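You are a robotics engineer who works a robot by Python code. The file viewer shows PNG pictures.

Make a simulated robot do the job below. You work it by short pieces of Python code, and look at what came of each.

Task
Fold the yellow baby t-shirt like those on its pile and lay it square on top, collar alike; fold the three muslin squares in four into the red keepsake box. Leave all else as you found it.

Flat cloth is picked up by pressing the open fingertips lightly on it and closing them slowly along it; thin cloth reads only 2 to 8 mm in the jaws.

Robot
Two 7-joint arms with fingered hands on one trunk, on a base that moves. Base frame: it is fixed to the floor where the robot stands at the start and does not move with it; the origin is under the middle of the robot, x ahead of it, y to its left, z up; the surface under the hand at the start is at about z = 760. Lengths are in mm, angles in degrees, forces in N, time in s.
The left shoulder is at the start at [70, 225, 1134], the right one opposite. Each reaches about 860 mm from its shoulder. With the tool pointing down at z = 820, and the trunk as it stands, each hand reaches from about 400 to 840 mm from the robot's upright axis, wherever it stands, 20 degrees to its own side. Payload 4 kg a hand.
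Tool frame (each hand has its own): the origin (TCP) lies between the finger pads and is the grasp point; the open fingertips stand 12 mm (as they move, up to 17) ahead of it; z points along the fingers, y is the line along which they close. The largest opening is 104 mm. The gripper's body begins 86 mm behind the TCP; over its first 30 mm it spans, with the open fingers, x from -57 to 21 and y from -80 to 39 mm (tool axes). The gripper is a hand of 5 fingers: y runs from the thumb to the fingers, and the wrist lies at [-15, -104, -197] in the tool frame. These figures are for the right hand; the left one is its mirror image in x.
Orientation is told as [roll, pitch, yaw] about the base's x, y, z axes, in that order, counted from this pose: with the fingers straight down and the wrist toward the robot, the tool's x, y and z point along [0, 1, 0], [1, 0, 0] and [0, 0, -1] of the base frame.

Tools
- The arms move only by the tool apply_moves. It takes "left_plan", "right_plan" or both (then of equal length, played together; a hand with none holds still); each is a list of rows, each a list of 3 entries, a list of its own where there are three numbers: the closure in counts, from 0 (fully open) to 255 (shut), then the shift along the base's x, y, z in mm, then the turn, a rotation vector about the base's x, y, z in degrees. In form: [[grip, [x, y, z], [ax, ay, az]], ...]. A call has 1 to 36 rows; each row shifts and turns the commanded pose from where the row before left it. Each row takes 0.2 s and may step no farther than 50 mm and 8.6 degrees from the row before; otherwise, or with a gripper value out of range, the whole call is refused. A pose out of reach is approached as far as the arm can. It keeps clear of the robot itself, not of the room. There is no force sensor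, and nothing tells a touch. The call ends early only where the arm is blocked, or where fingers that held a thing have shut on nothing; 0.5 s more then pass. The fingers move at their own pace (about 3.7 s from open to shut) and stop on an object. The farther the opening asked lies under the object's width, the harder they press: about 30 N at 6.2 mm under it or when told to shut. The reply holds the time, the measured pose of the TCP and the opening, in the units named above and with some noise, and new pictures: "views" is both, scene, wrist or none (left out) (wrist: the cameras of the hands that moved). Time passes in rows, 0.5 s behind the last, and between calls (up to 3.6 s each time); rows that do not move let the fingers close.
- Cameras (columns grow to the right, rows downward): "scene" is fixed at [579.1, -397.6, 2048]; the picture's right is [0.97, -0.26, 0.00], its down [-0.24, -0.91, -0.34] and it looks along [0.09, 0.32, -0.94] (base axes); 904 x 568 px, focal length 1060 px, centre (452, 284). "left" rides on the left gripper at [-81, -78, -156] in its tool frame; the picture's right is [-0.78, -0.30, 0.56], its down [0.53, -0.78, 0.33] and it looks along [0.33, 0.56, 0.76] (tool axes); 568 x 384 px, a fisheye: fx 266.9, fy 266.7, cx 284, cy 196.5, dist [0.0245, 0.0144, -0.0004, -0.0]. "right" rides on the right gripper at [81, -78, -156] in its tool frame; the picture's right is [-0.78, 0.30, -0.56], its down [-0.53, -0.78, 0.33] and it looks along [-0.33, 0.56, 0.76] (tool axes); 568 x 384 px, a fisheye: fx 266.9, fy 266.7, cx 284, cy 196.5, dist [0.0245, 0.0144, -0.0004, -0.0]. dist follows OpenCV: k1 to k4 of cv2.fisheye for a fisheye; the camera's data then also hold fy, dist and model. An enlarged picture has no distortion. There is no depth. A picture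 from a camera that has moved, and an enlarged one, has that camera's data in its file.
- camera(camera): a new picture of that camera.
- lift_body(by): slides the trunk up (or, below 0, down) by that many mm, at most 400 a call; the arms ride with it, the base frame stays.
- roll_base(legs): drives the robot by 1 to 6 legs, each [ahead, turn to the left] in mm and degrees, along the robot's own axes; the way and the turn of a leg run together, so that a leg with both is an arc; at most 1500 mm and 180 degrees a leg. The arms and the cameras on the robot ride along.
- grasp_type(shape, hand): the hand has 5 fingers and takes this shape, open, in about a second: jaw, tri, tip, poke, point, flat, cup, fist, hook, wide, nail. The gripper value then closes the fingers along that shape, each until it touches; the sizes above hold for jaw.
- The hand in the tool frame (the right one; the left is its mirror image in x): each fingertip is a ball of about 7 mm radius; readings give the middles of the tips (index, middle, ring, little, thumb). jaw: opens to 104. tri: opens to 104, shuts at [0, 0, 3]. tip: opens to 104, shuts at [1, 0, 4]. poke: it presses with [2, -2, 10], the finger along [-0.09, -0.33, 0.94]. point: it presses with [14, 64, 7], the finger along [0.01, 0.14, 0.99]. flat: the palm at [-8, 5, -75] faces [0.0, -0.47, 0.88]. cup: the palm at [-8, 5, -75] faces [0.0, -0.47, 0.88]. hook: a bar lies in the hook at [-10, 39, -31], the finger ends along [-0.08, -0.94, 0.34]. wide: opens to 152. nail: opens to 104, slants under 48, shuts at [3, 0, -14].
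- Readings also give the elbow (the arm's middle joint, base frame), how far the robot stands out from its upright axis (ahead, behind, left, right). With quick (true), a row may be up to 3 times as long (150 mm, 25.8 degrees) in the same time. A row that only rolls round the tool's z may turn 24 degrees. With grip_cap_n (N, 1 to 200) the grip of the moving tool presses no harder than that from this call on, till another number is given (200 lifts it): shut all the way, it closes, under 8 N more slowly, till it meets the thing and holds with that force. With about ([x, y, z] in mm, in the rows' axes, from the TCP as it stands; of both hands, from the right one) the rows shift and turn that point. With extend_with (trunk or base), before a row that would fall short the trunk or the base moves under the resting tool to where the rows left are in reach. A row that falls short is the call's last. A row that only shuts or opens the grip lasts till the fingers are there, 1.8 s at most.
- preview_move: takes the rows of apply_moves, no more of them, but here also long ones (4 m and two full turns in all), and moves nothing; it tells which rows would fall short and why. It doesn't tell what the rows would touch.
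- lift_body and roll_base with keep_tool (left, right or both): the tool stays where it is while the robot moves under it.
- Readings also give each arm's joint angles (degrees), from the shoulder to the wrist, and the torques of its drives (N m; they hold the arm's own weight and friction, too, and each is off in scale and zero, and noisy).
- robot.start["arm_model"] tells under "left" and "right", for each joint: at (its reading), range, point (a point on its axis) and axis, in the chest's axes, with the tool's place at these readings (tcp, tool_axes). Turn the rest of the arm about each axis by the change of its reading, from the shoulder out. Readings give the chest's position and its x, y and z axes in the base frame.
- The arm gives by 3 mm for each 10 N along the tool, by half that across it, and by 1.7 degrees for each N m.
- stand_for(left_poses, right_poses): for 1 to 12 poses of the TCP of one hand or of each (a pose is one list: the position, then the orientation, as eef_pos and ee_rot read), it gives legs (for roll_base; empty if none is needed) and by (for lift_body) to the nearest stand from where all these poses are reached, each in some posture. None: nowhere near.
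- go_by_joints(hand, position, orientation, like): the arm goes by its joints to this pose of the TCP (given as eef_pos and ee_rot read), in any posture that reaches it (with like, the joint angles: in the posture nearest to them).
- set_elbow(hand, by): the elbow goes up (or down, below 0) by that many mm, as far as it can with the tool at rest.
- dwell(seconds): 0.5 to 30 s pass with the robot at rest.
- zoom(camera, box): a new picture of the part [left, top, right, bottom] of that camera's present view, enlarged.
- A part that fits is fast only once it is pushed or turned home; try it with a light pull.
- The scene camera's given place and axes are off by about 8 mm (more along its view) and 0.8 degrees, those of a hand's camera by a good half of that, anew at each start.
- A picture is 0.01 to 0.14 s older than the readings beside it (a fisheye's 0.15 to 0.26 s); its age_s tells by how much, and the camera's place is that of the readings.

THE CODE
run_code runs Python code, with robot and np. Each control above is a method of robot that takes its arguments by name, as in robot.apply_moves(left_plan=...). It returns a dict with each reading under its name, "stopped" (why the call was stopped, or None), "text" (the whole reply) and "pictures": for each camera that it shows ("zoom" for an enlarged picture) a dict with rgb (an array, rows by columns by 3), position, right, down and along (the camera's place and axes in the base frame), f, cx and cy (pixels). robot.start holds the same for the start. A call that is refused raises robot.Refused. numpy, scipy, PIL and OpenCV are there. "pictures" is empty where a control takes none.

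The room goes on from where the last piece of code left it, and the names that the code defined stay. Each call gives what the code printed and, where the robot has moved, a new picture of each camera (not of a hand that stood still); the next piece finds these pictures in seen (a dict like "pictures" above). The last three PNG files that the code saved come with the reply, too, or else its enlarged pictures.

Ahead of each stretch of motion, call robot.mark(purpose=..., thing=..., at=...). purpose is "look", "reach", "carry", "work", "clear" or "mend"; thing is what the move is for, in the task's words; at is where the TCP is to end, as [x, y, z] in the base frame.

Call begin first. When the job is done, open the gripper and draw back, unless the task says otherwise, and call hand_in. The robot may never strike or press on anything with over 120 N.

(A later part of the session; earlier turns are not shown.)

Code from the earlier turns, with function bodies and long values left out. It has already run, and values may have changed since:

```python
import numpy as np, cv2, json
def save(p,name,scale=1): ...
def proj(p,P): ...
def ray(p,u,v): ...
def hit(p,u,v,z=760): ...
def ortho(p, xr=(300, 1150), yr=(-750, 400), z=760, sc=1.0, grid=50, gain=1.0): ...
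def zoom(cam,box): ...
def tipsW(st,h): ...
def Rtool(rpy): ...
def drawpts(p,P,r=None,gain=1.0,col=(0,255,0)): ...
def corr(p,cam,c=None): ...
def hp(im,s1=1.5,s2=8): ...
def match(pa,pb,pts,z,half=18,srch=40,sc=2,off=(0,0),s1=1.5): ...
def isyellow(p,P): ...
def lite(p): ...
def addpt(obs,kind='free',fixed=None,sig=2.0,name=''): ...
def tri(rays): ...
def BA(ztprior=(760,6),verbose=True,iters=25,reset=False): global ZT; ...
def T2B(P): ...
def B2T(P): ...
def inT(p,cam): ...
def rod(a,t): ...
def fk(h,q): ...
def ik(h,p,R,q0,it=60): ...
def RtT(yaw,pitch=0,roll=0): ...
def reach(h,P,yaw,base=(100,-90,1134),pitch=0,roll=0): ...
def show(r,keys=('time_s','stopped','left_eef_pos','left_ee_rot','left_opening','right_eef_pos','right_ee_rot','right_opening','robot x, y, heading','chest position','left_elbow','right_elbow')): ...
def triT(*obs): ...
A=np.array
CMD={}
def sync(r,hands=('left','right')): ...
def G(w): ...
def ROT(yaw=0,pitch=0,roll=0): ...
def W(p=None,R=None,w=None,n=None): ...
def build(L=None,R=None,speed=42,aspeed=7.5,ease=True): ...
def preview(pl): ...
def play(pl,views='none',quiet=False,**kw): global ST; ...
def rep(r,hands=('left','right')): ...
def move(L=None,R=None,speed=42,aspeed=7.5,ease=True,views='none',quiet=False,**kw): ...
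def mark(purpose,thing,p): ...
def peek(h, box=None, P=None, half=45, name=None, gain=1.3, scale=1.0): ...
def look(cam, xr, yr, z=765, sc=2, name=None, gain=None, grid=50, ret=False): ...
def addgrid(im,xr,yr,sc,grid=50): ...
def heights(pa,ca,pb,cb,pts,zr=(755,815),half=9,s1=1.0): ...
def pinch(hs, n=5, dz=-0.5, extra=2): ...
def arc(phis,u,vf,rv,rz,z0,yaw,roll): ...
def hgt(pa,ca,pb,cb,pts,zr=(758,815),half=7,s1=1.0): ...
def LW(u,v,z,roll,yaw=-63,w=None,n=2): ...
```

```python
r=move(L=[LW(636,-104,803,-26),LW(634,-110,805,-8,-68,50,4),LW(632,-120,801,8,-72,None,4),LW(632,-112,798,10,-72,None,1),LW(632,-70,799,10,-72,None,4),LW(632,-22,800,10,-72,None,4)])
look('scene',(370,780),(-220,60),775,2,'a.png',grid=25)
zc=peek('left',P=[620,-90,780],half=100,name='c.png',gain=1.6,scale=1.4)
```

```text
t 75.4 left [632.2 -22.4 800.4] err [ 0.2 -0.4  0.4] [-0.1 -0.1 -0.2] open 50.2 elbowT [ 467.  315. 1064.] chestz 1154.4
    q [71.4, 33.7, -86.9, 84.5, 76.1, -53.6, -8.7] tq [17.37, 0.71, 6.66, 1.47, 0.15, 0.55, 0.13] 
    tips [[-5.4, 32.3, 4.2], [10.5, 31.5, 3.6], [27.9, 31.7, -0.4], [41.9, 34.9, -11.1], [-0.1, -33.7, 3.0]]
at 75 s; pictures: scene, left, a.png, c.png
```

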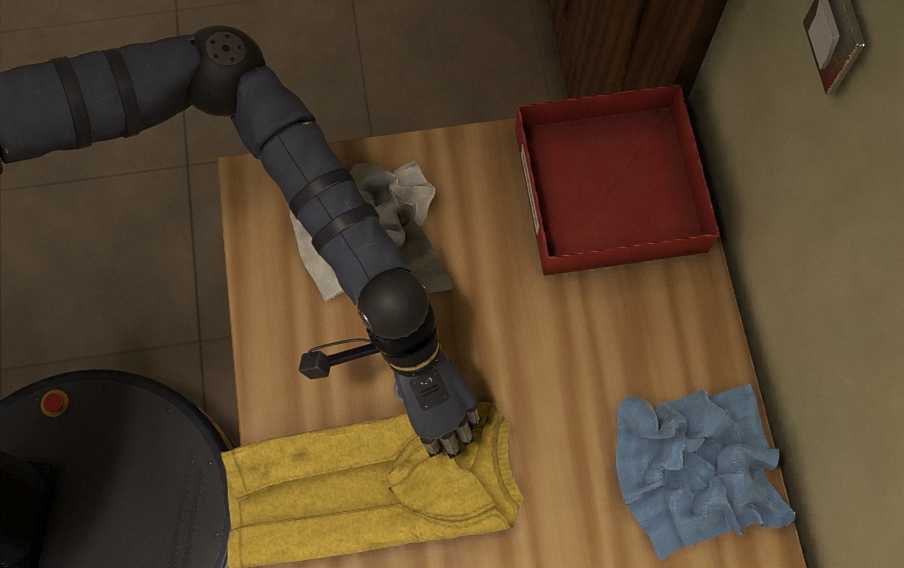

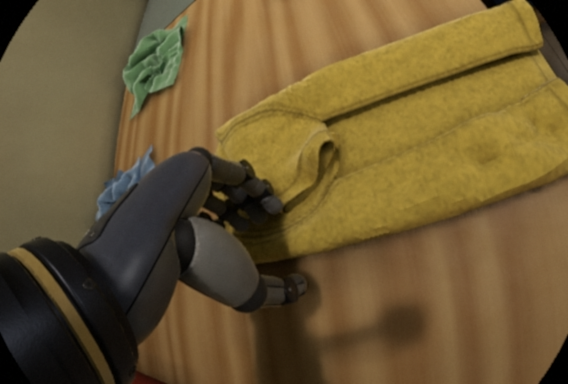

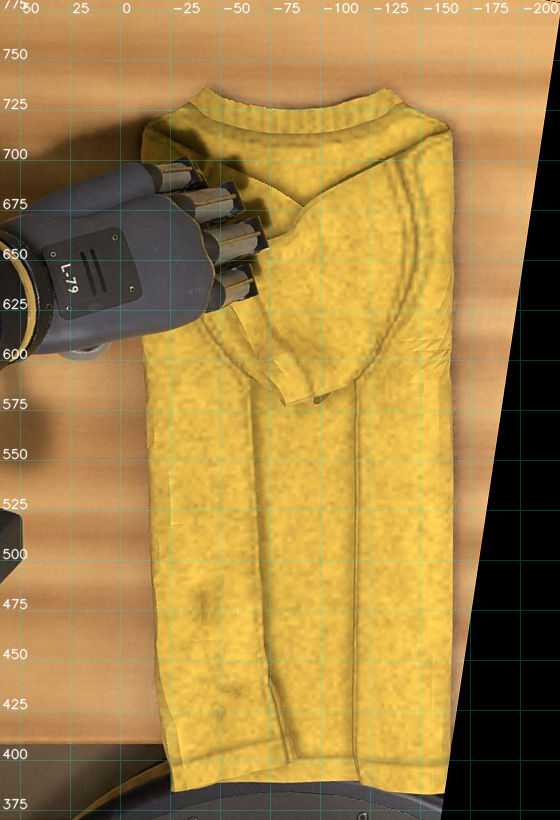

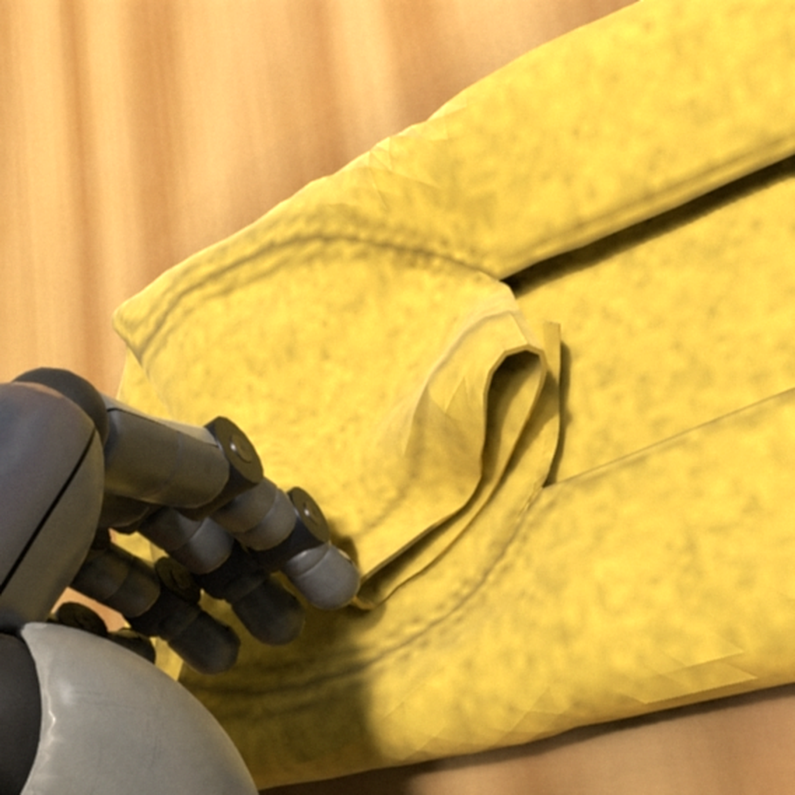

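```python
mark('reach','yellow baby t-shirt (collar)',[706,-85,773])
pl=build(L=[W([630,5,815],ROT(roll=8)*ROT(-72),30,n=2),W([615,70,870],-68),W([600,110,890],-65),W(n=1)],
         R=[W([440,-290,845],65,22),W([580,-200,855],30),W([700,-92,810],3),W([706,-85,788],0,n=2)])
preview(pl); r=play(pl)
look('scene',(370,780),(-220,60),772,2,'a.png',grid=25)
zc=peek('right',P=[706,-85,770],half=80,name='c.png',gain=1.3,scale=1.4)
```

```text
every row is in reach
left fingertips at the last pose, as now bent (base frame): [[613.0, 7.0, 886.0], [629.0, 13.0, 886.0], [646.0, 18.0, 890.0], [660.0, 20.0, 902.0], [598.0, 72.0, 887.0]]
right fingertips at the last pose, as now bent (base frame): [[705.0, -161.0, 784.0], [703.0, -178.0, 784.0], [702.0, -194.0, 788.0], [701.0, -210.0, 800.0], [679.0, -164.0, 785.0]]
t 78.8 left [600.3 110.  890.5] err [ 0.3 -0.   0.5] [ 0.   0.1 -0. ] open 30.6 elbowT [ 383.  458. 1104.] chestz 1154.4
    q [70.6, 63.5, -77.7, 107.5, 86.8, -51.3, -10.7] tq [12.76, 2.07, 6.65, 0.79, 0.19, 0.76, 0.11] 
    tips [[-5.4, 21.6, 4.0], [11.0, 22.1, 4.3], [28.4, 22.4, 0.1], [42.5, 24.9, -11.2], [0.4, -23.5, 2.5]]
t 78.8 right [706.7 -84.1 787.7] err [ 0.7  0.9 -0.3] [ 0.1 -0.  -0.1] open 22.8 elbowT [ 354. -284. 1017.] chestz 1154.4
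    q [64.6, 2.0, -76.9, 57.4, 35.4, -58.9, 48.7] tq [20.52, -2.5, 6.83, 1.73, -0.6, 0.5, -0.24] 
    tips [[5.5, 18.1, 3.6], [-11.4, 17.1, 4.3], [-26.4, 18.9, -0.4], [-42.3, 20.2, -11.5], [0.0, -18.9, 3.2]]
at 79 s; pictures: scene, right, left, a.png, c.png
```

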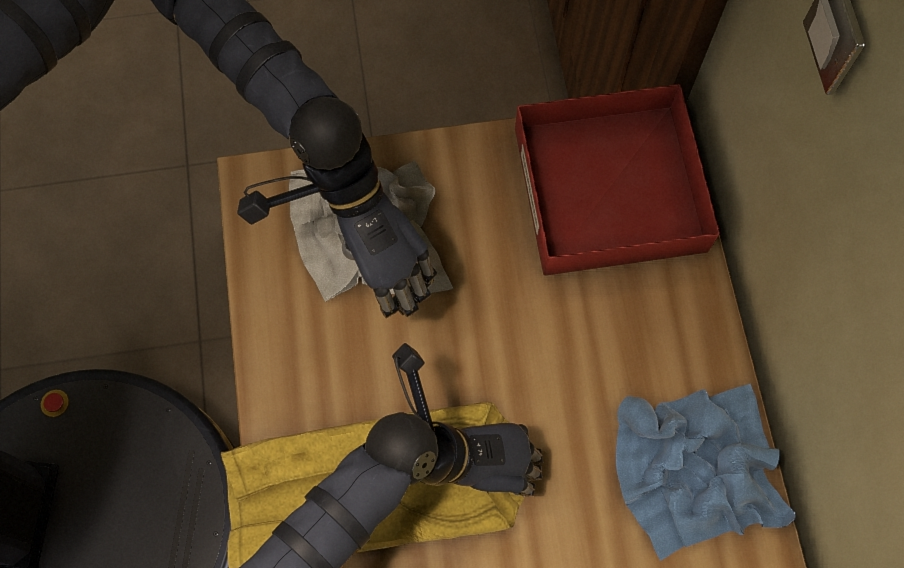

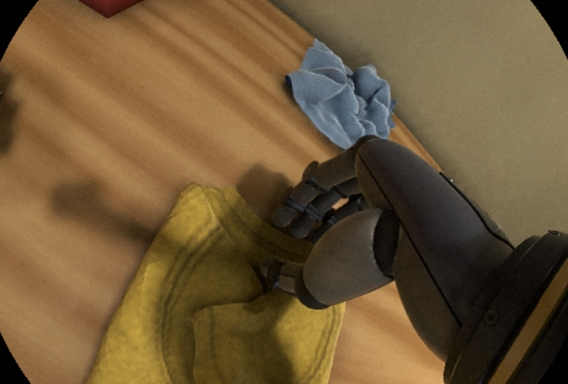

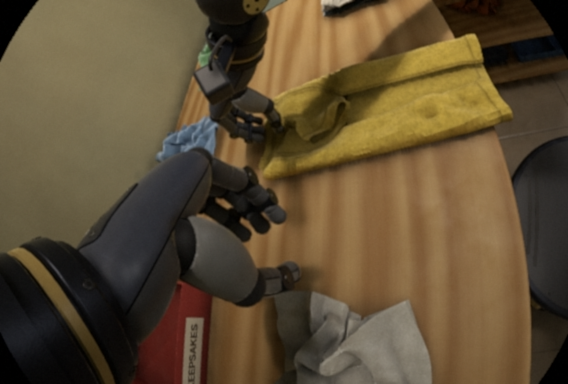

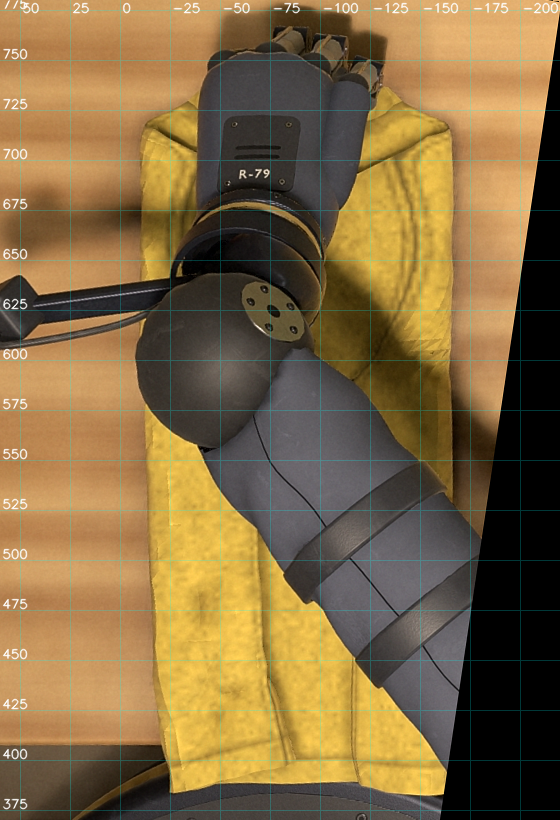

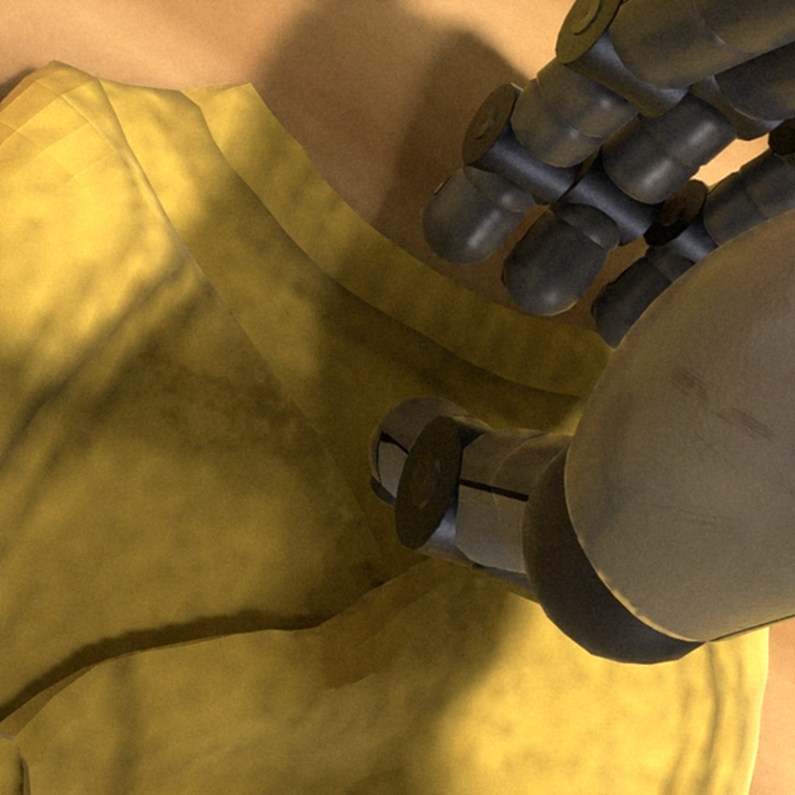

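```python
r=move(R=[W([705,-86,778],n=2),W([705,-86,772.3],n=2)])
r=pinch({'right':-1},n=4)
zc=peek('right',P=[696,-85,770],half=70,name='c.png',gain=1.5,scale=1.4)
zb=peek('left',P=[696,-85,775],half=30,name='b.png',gain=1.7,scale=1.4)
```

```text
t 80.0 right [705.7 -85.3 773.3] err [0.7 0.7 1. ] [-0.  -0.1 -0.1] open 22.9 elbowT [ 352. -281. 1010.] chestz 1154.5
    q [63.3, 1.7, -77.2, 55.9, 34.5, -57.2, 48.6] tq [19.0, -2.14, 6.21, 1.13, -0.15, 0.38, -0.18] 
    tips [[5.5, 18.1, 3.6], [-11.4, 17.1, 4.3], [-26.4, 18.9, -0.4], [-42.3, 20.2, -11.5], [0.0, -18.9, 3.2]]
t 81.3 right [694.7 -84.9 773.8] err [1.1 1.1 2. ] [ 0.1 -0.1 -0.1] open 0.0 elbowT [ 347. -291. 1006.] chestz 1154.5
    q [62.6, 3.5, -77.3, 60.1, 33.3, -58.8, 50.4] tq [17.59, -1.44, 5.95, 1.34, 0.04, 0.04, -0.22] 
    tips [[6.3, 5.8, 5.4], [-11.4, 3.7, 4.8], [-28.2, 3.2, -0.1], [-43.0, 3.6, -12.5], [0.2, -8.3, 3.3]]
at 82 s; pictures: scene, right, c.png, b.png
```

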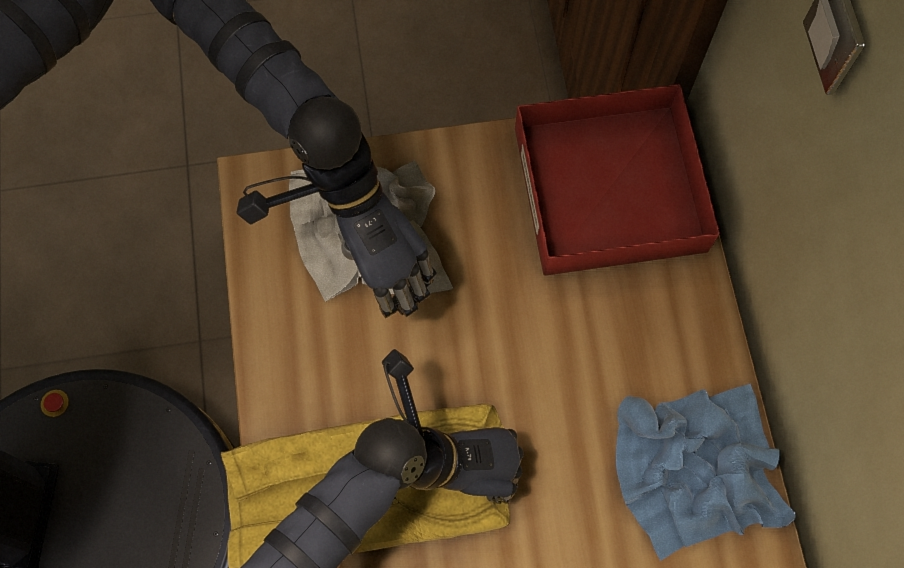

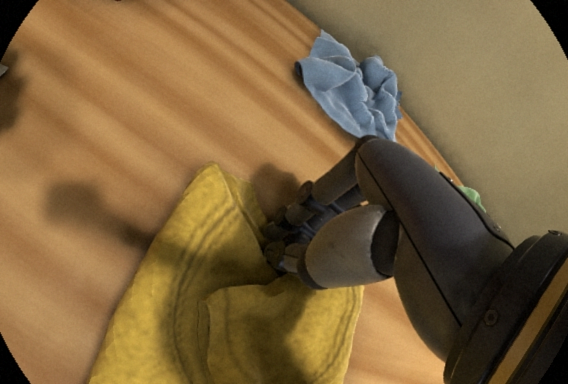

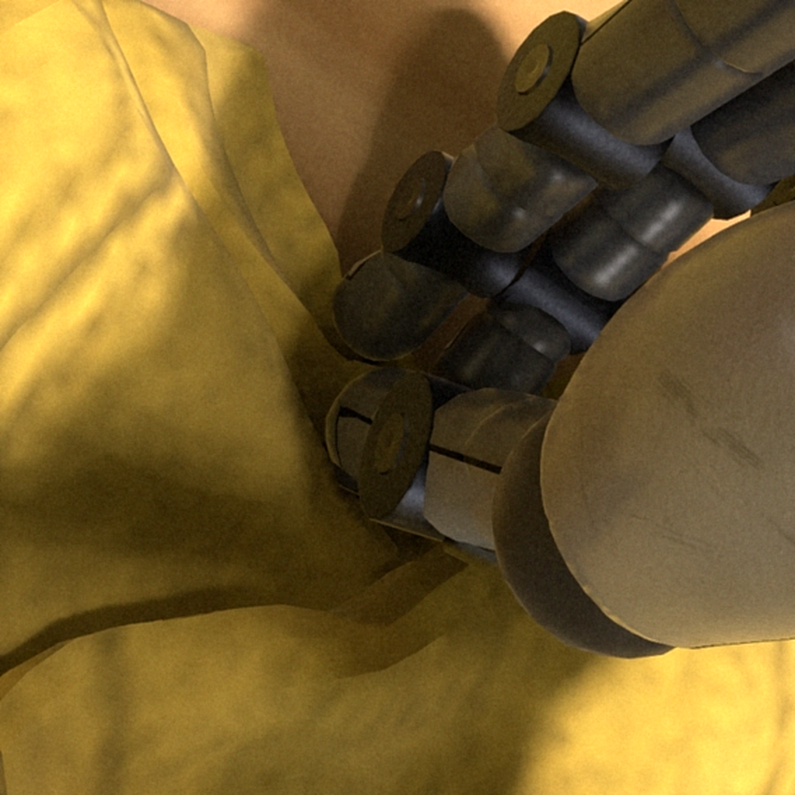

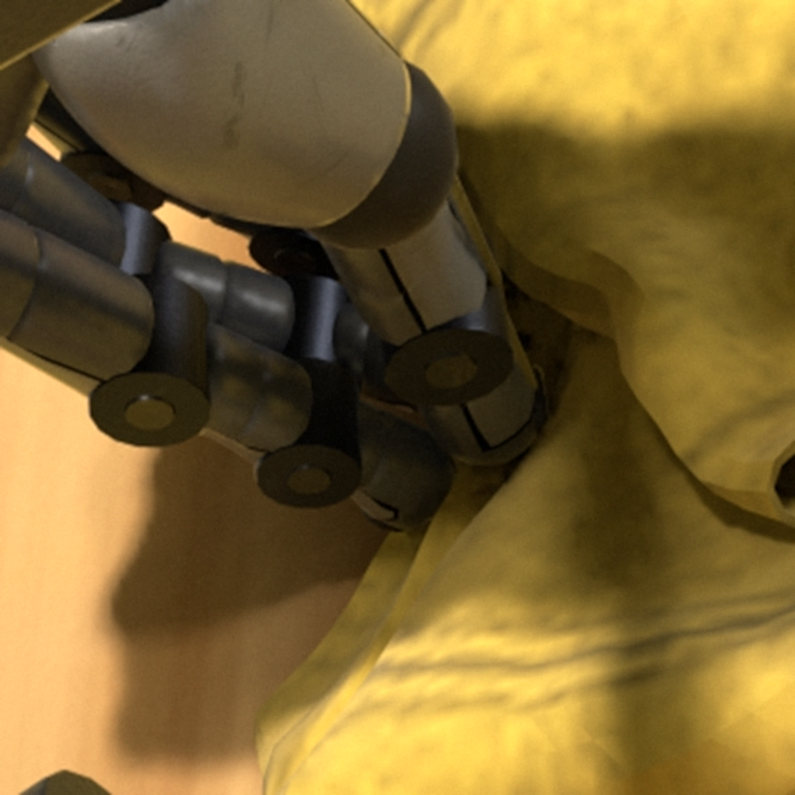

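```python
mark('work','yellow baby t-shirt (fold in half)',[452,-86,812])
r=move(R=[W([692,-86,785],n=2),W([684,-86,810],[0,-4],n=2)])
zc=peek('right',P=[690,-85,790],half=90,name='c.png',gain=1.5,scale=1.4)
zb=peek('left',P=[690,-85,790],half=40,name='b.png',gain=1.7,scale=1.4)
```

```text
t 82.8 right [684.7 -85.1 810.1] err [0.7 0.9 0.1] [-0.1  0.3 -0.2] open 0.0 elbowT [ 344. -315. 1014.] chestz 1155.0
    q [64.0, 7.8, -77.8, 71.1, 30.4, -63.1, 55.7] tq [20.05, -1.35, 8.19, 1.57, -0.54, 0.32, -0.16] 
    tips [[6.1, -0.6, 2.5], [-12.8, 2.7, 4.7], [-28.1, 0.1, 0.9], [-43.4, 0.6, -11.6], [-2.2, -0.4, 2.4]]
at 83 s; pictures: scene, right, c.png, b.png
```

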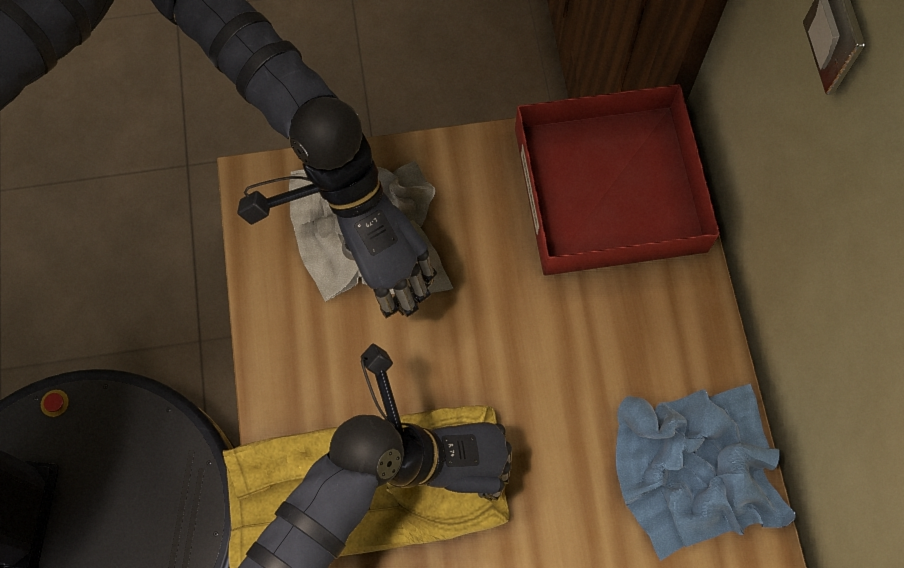

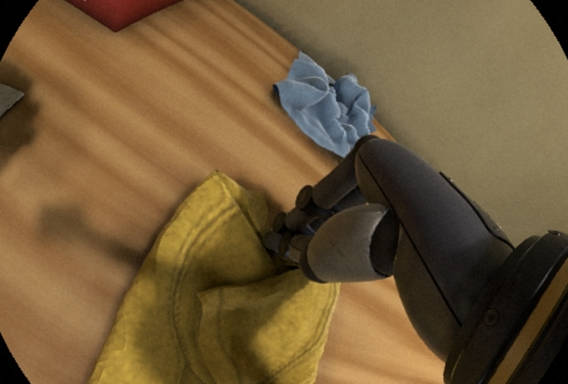

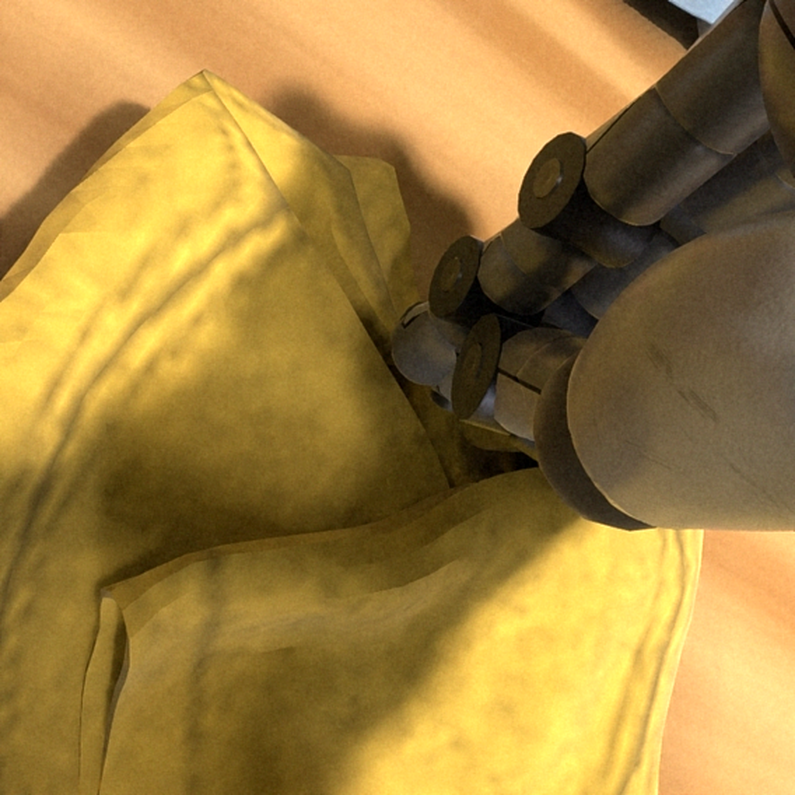

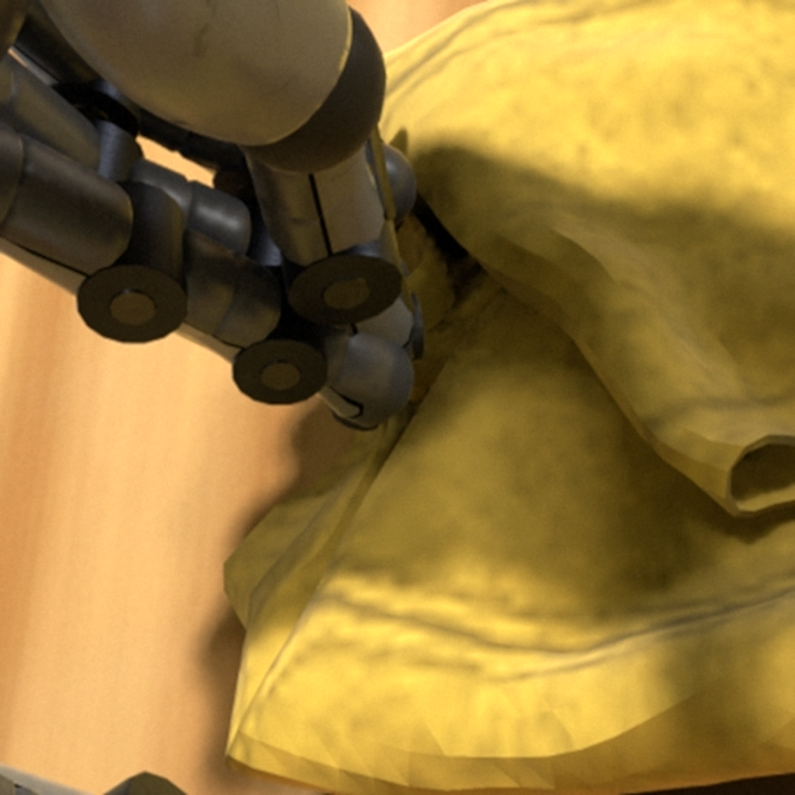

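```python
mark('mend','yellow baby t-shirt (collar)',[690,-125,835])
r=move(R=[W([690,-125,835],[10,0],50,n=6)])
look('right',(600,780),(-200,20),770,4,'a.png',grid=25,gain=1.3)
zc=peek('right',P=[700,-85,770],half=80,name='c.png',gain=1.5,scale=1.4)
zb=peek('left',P=[700,-85,775],half=40,name='b.png',gain=1.7,scale=1.4)
```

```text
t 84.6 right [ 691.  -124.3  835.2] err [1.  0.7 0.2] [ 0.1 -0.1 -0. ] open 50.2 elbowT [ 342. -345. 1035.] chestz 1155.0
    q [67.5, 12.9, -75.1, 69.8, 45.5, -59.5, 36.1] tq [20.14, -0.28, 8.72, 1.55, -0.46, 0.52, -0.14] 
    tips [[5.8, 31.9, 4.2], [-11.1, 33.7, 4.2], [-26.8, 32.3, 0.0], [-43.1, 34.1, -12.2], [0.2, -32.3, 2.9]]
at 85 s; pictures: scene, right, a.png, c.png, b.png
```

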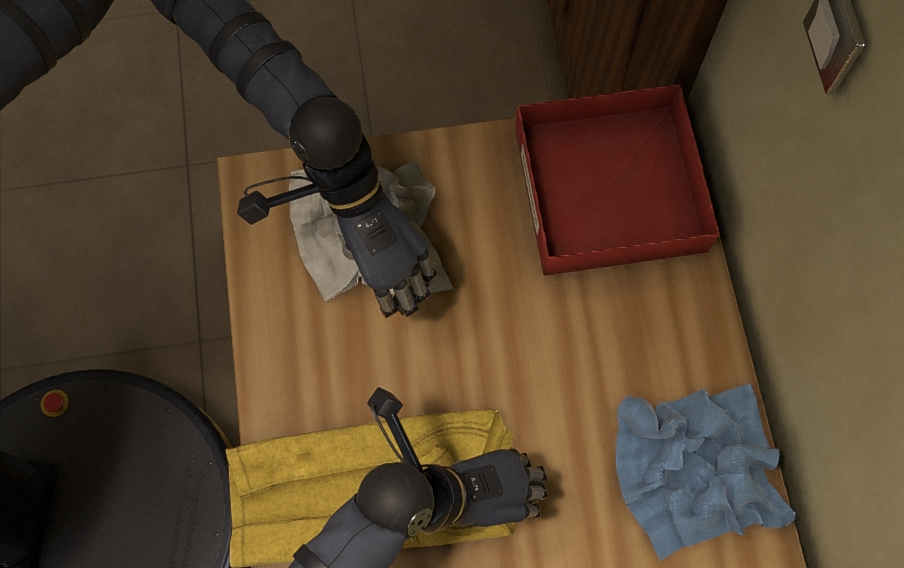

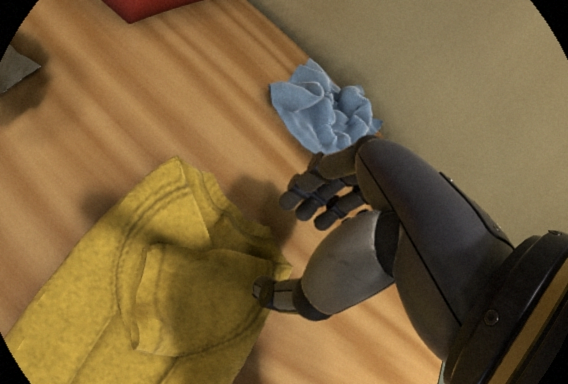

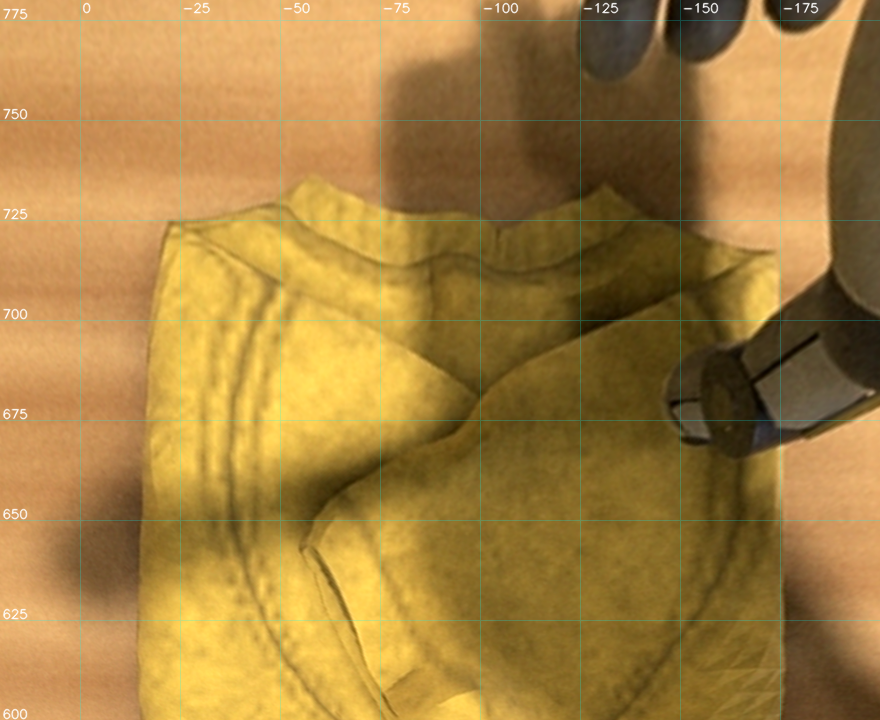

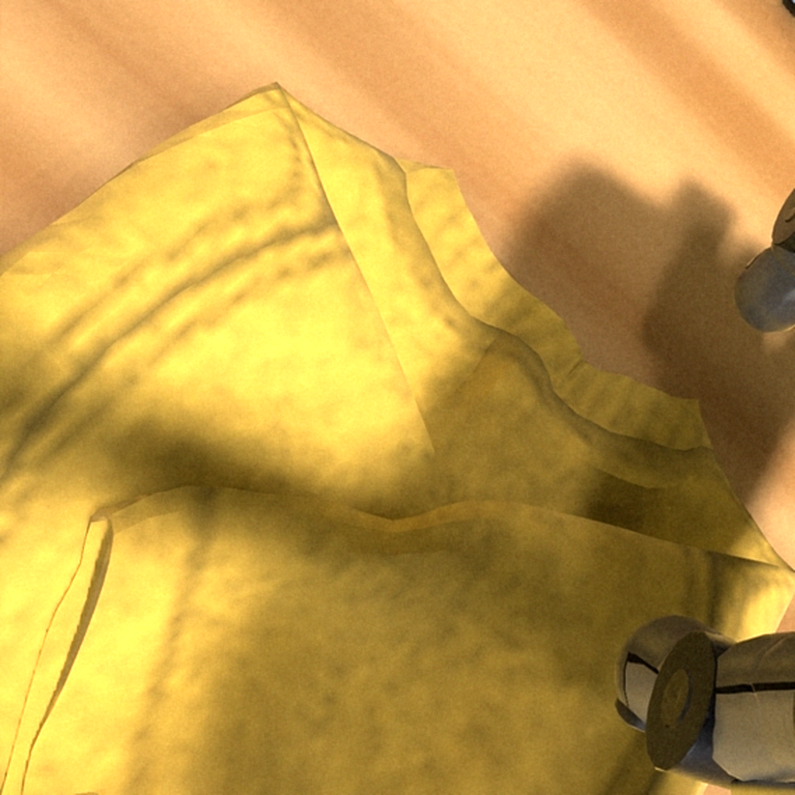

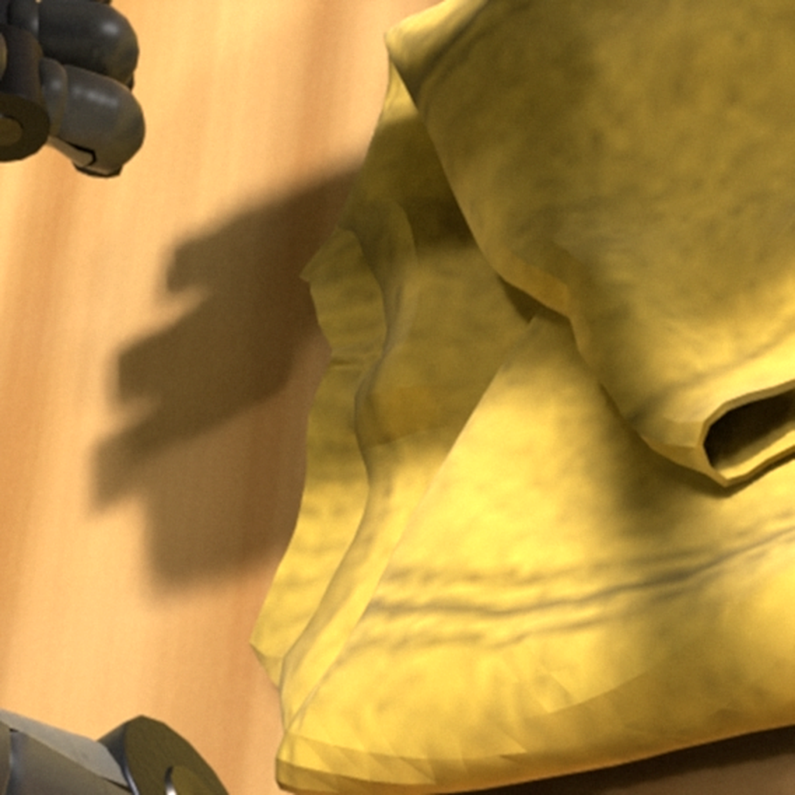

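```python
mark('mend','yellow baby t-shirt (collar)',[697,-92,774])
r=move(R=[W([697,-95,800],[0,1],34,n=4),W([697,-92,783],n=2),W([697,-92,773],n=2)])
zc=peek('right',P=[696,-90,770],half=70,name='c.png',gain=1.5,scale=1.4)
zb=peek('left',P=[696,-90,775],half=30,name='b.png',gain=1.7,scale=1.4)
```

```text
t 86.4 right [698.5 -91.2 774.8] err [1.5 0.8 1.8] [ 0.1 -0.1 -0.2] open 33.3 elbowT [ 351. -291. 1013.] chestz 1154.5
    q [63.9, 3.4, -78.3, 58.3, 36.2, -58.2, 49.2] tq [18.02, -2.35, 6.15, 0.8, -0.25, 0.27, -0.22] 
    tips [[6.2, 24.5, 3.6], [-11.4, 23.9, 4.1], [-26.7, 24.7, -0.2], [-42.0, 26.3, -11.8], [0.4, -25.2, 3.7]]
at 86 s; pictures: scene, right, c.png, b.png
```

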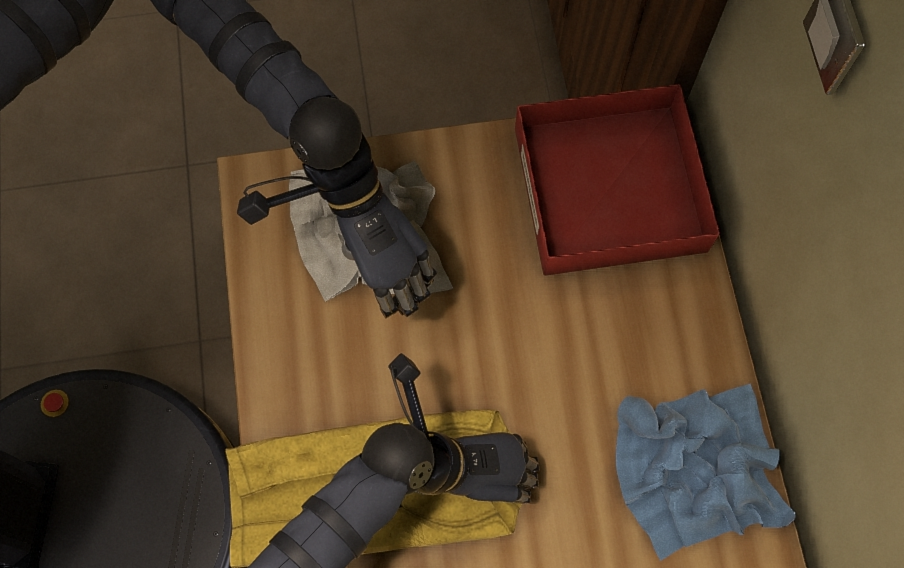

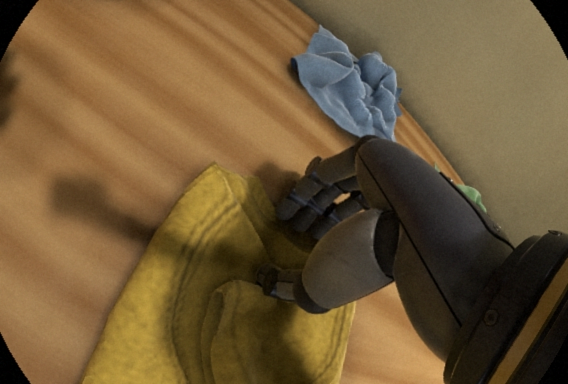

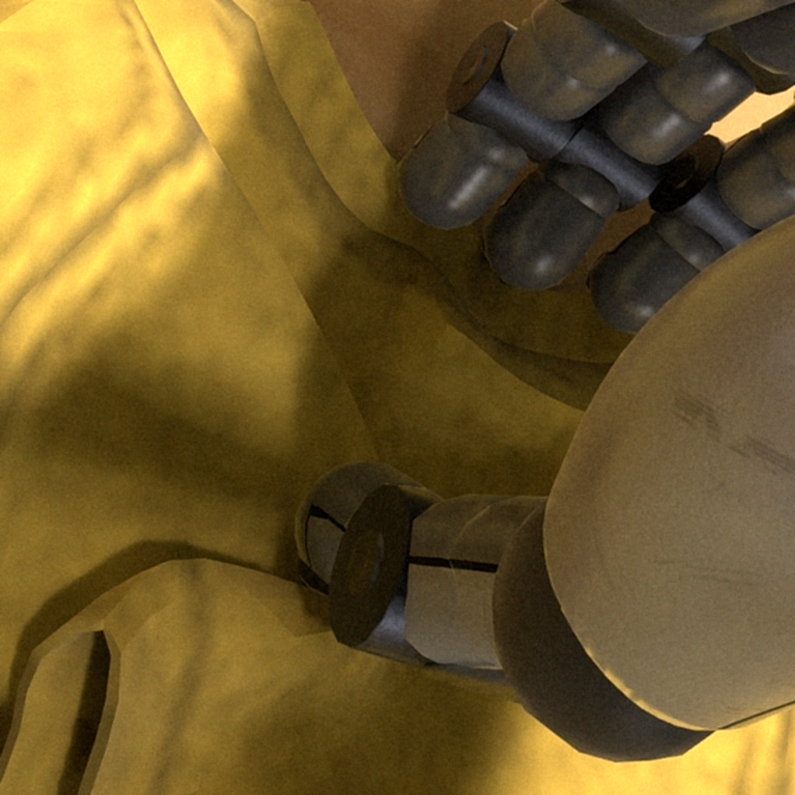

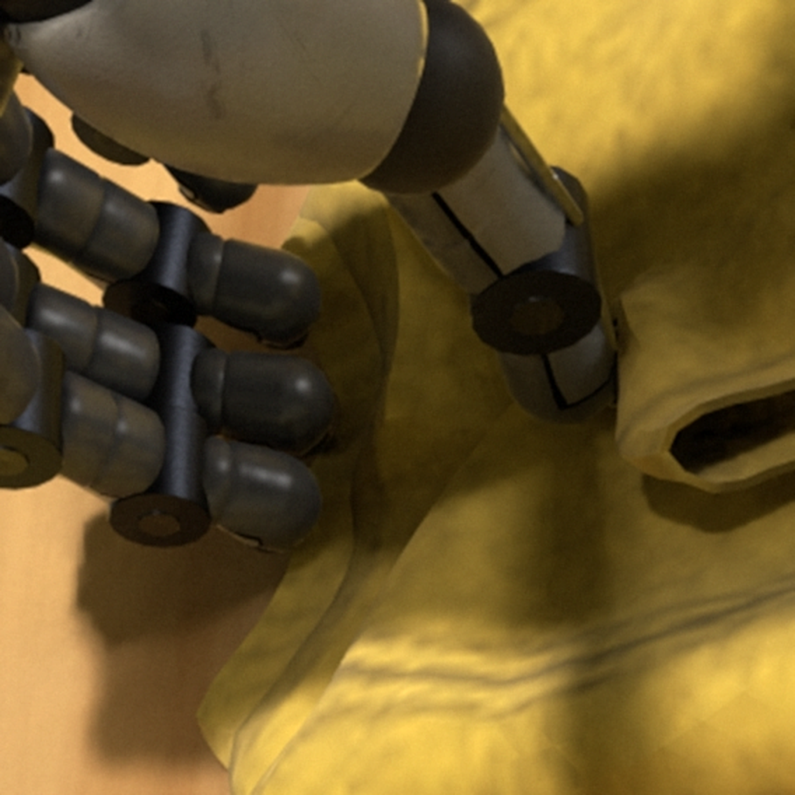

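```python
r=pinch({'right':-0.8},n=6,dz=-1.0)
zc=peek('right',P=[686,-90,770],half=70,name='c.png',gain=1.6,scale=1.4)
zb=peek('left',P=[686,-90,775],half=30,name='b.png',gain=1.8,scale=1.4)
```

```text
t 88.1 right [684.3 -90.1 775.8] err [1.5 1.9 3.8] [ 0.1 -0.2 -0.1] open 0.0 elbowT [ 345. -303. 1008.] chestz 1154.5
    q [63.0, 5.6, -78.5, 63.6, 34.7, -60.2, 51.6] tq [16.29, -0.73, 5.35, 0.7, -0.07, -0.07, -0.24] 
    tips [[6.0, 6.2, 5.6], [-11.3, 4.4, 5.3], [-27.0, 0.3, 0.7], [-42.7, 2.6, -11.6], [0.1, -9.0, 4.7]]
at 88 s; pictures: scene, right, c.png, b.png
```

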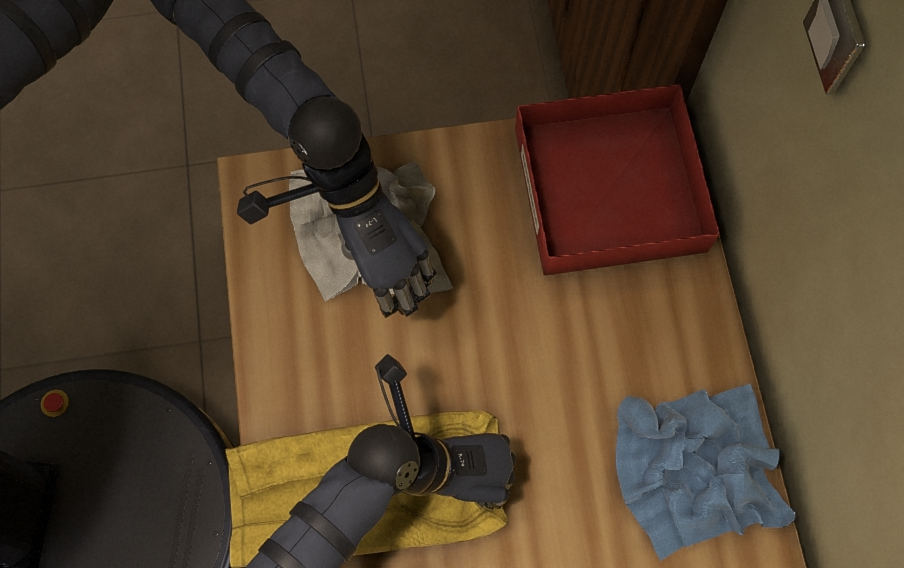

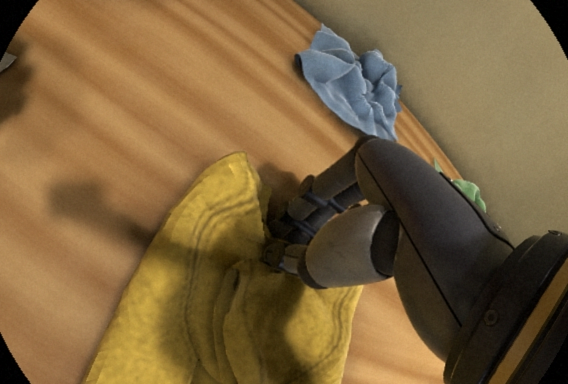

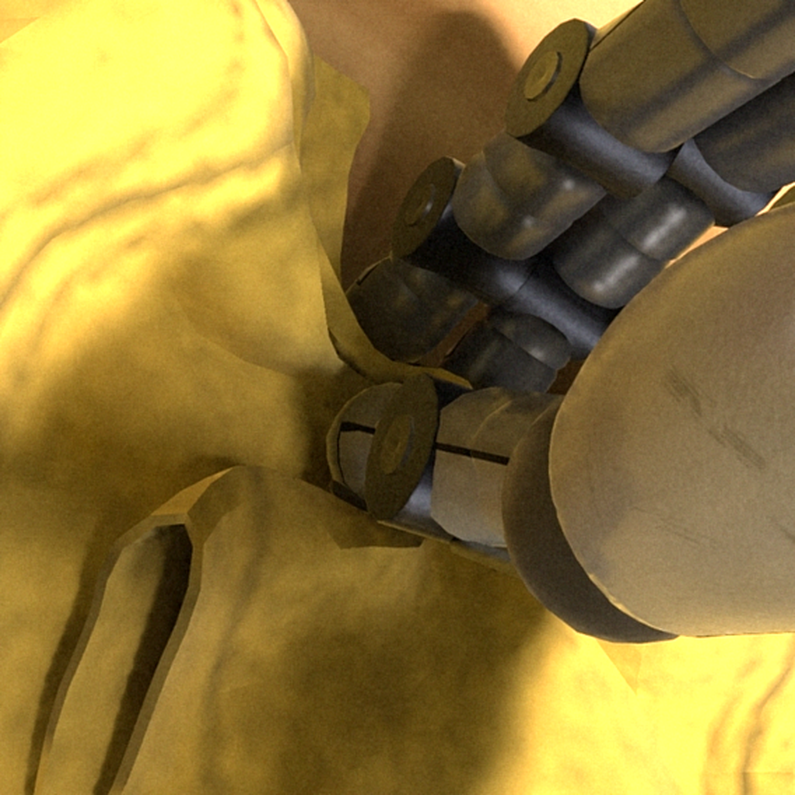

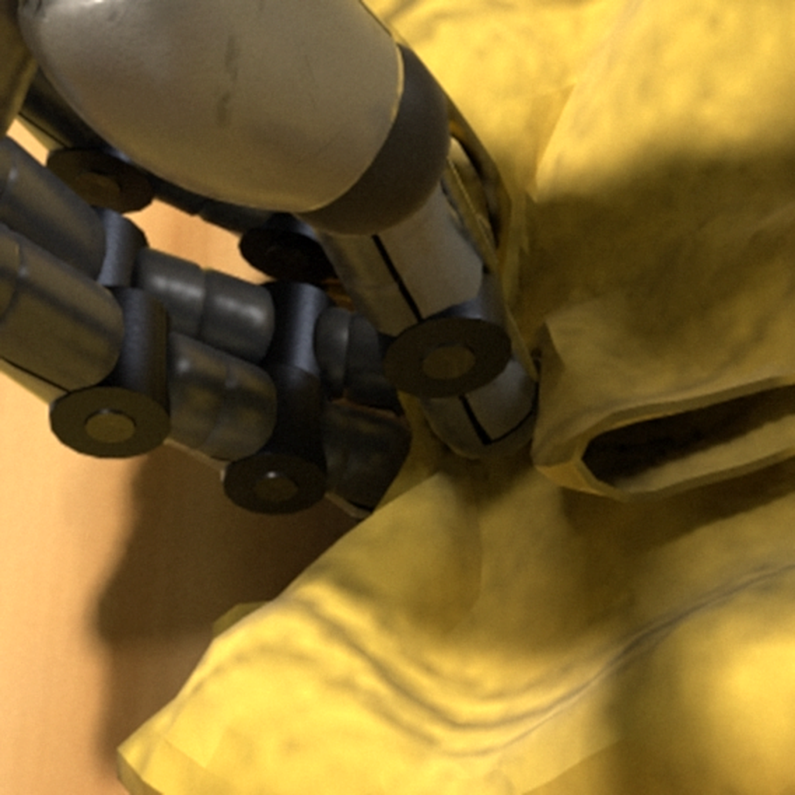

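```python
mark('work','yellow baby t-shirt (fold in half)',[455,-92,812])
r=move(R=[W([681,-92,788],n=2),W([668,-92,820],[0,-4],n=2),W([632,-92,858],[0,-9],n=2),W([580,-92,878],[0,-14],n=2)])
zc=peek('right',P=[590,-90,830],half=130,name='c.png',gain=1.4,scale=1.4)
zb=peek('left',P=[560,-90,815],half=90,name='b.png',gain=1.6,scale=1.4)
```

```text
t 90.3 right [581.  -91.1 877.9] err [ 1.   0.9 -0.1] [ 0.2  0.2 -0.3] open 0.0 elbowT [ 308. -389. 1014.] chestz 1154.4
    q [62.7, 22.0, -79.9, 109.0, 18.1, -79.4, 71.6] tq [16.68, -0.98, 9.8, 1.21, -0.91, 0.35, -0.19] 
    tips [[7.2, 5.8, 5.3], [-8.6, 3.0, 4.8], [-26.2, -0.6, 0.4], [-43.3, 1.3, -12.2], [-0.4, -5.4, 3.0]]
at 91 s; pictures: scene, right, c.png, b.png
```

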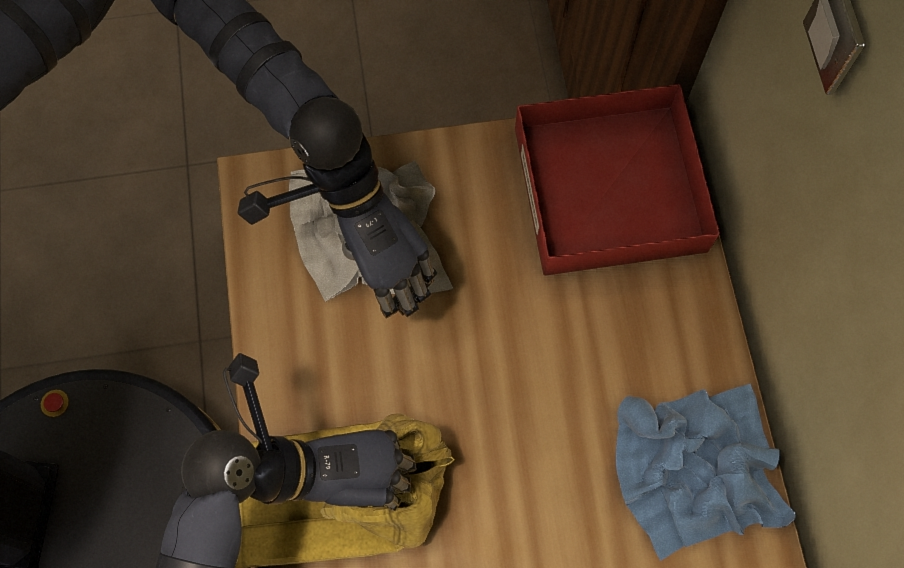

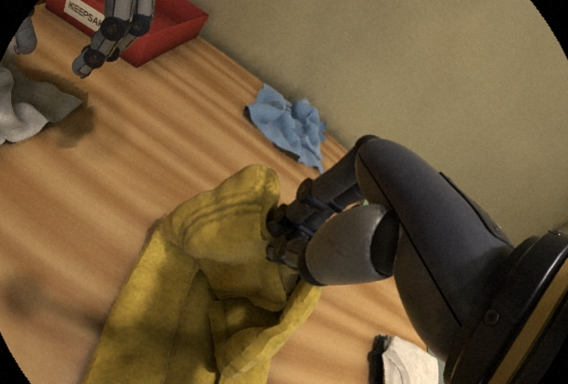

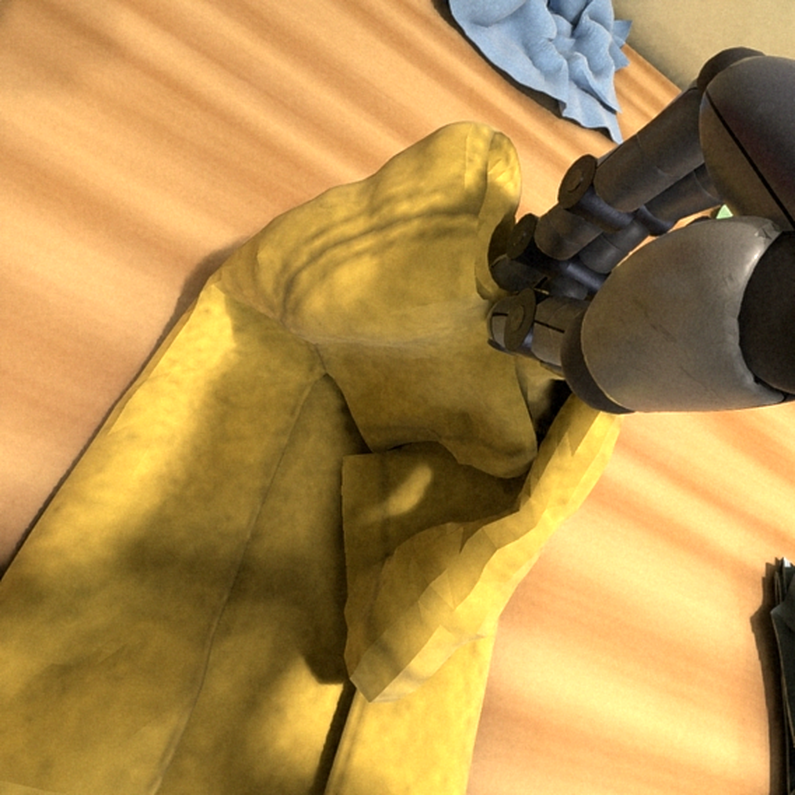

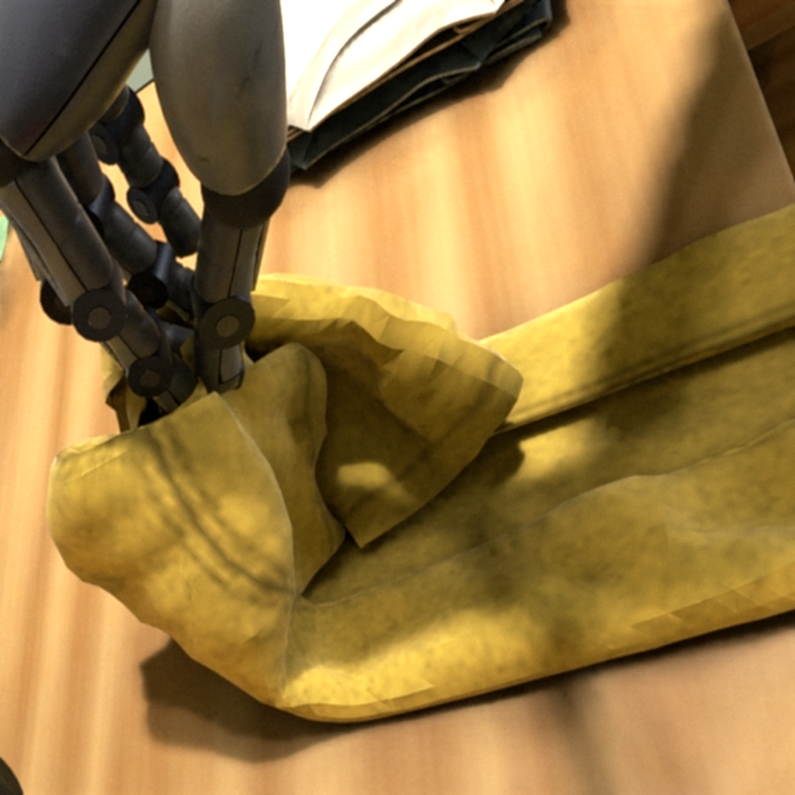

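```python
za=zoom('scene',[290,380,500,568]); save(np.clip(za['rgb']*1.6,0,255),'a.png',1.3)
print(triT(('right',zc,A([372,700])/1.4),('left',zb,A([521,385])/1.4)),'R sleeve tip')
print(triT(('right',zc,A([342,457])/1.4),('left',zb,A([360,546])/1.4)),'R sleeve lower')
print(triT(('right',zc,A([465,123])/1.4),('left',zb,A([55,460])/1.4)),'L shoulder')
print(triT(('right',zc,A([222,275])/1.4),('left',zb,A([280,700])/1.4)),'L bend')
print(triT(('right',zc,A([527,470])/1.4),('left',zb,A([305,345])/1.4)),'L sleeve tip')
```

```text
(array([ 497.2, -116.7,  794.6]), array([0.7, 0.7])) R sleeve tip
(array([561.9, -88.7, 774.9]), array([0.2, 0.2])) R sleeve lower
(array([614.7, -49. , 898. ]), array([3.4, 3.4])) L shoulder
(array([592. , -18. , 792.6]), array([1.9, 1.9])) L bend
(array([ 558.7, -128.7,  837.5]), array([1.3, 1.3])) L sleeve tip
at 91 s; pictures: a.png
```

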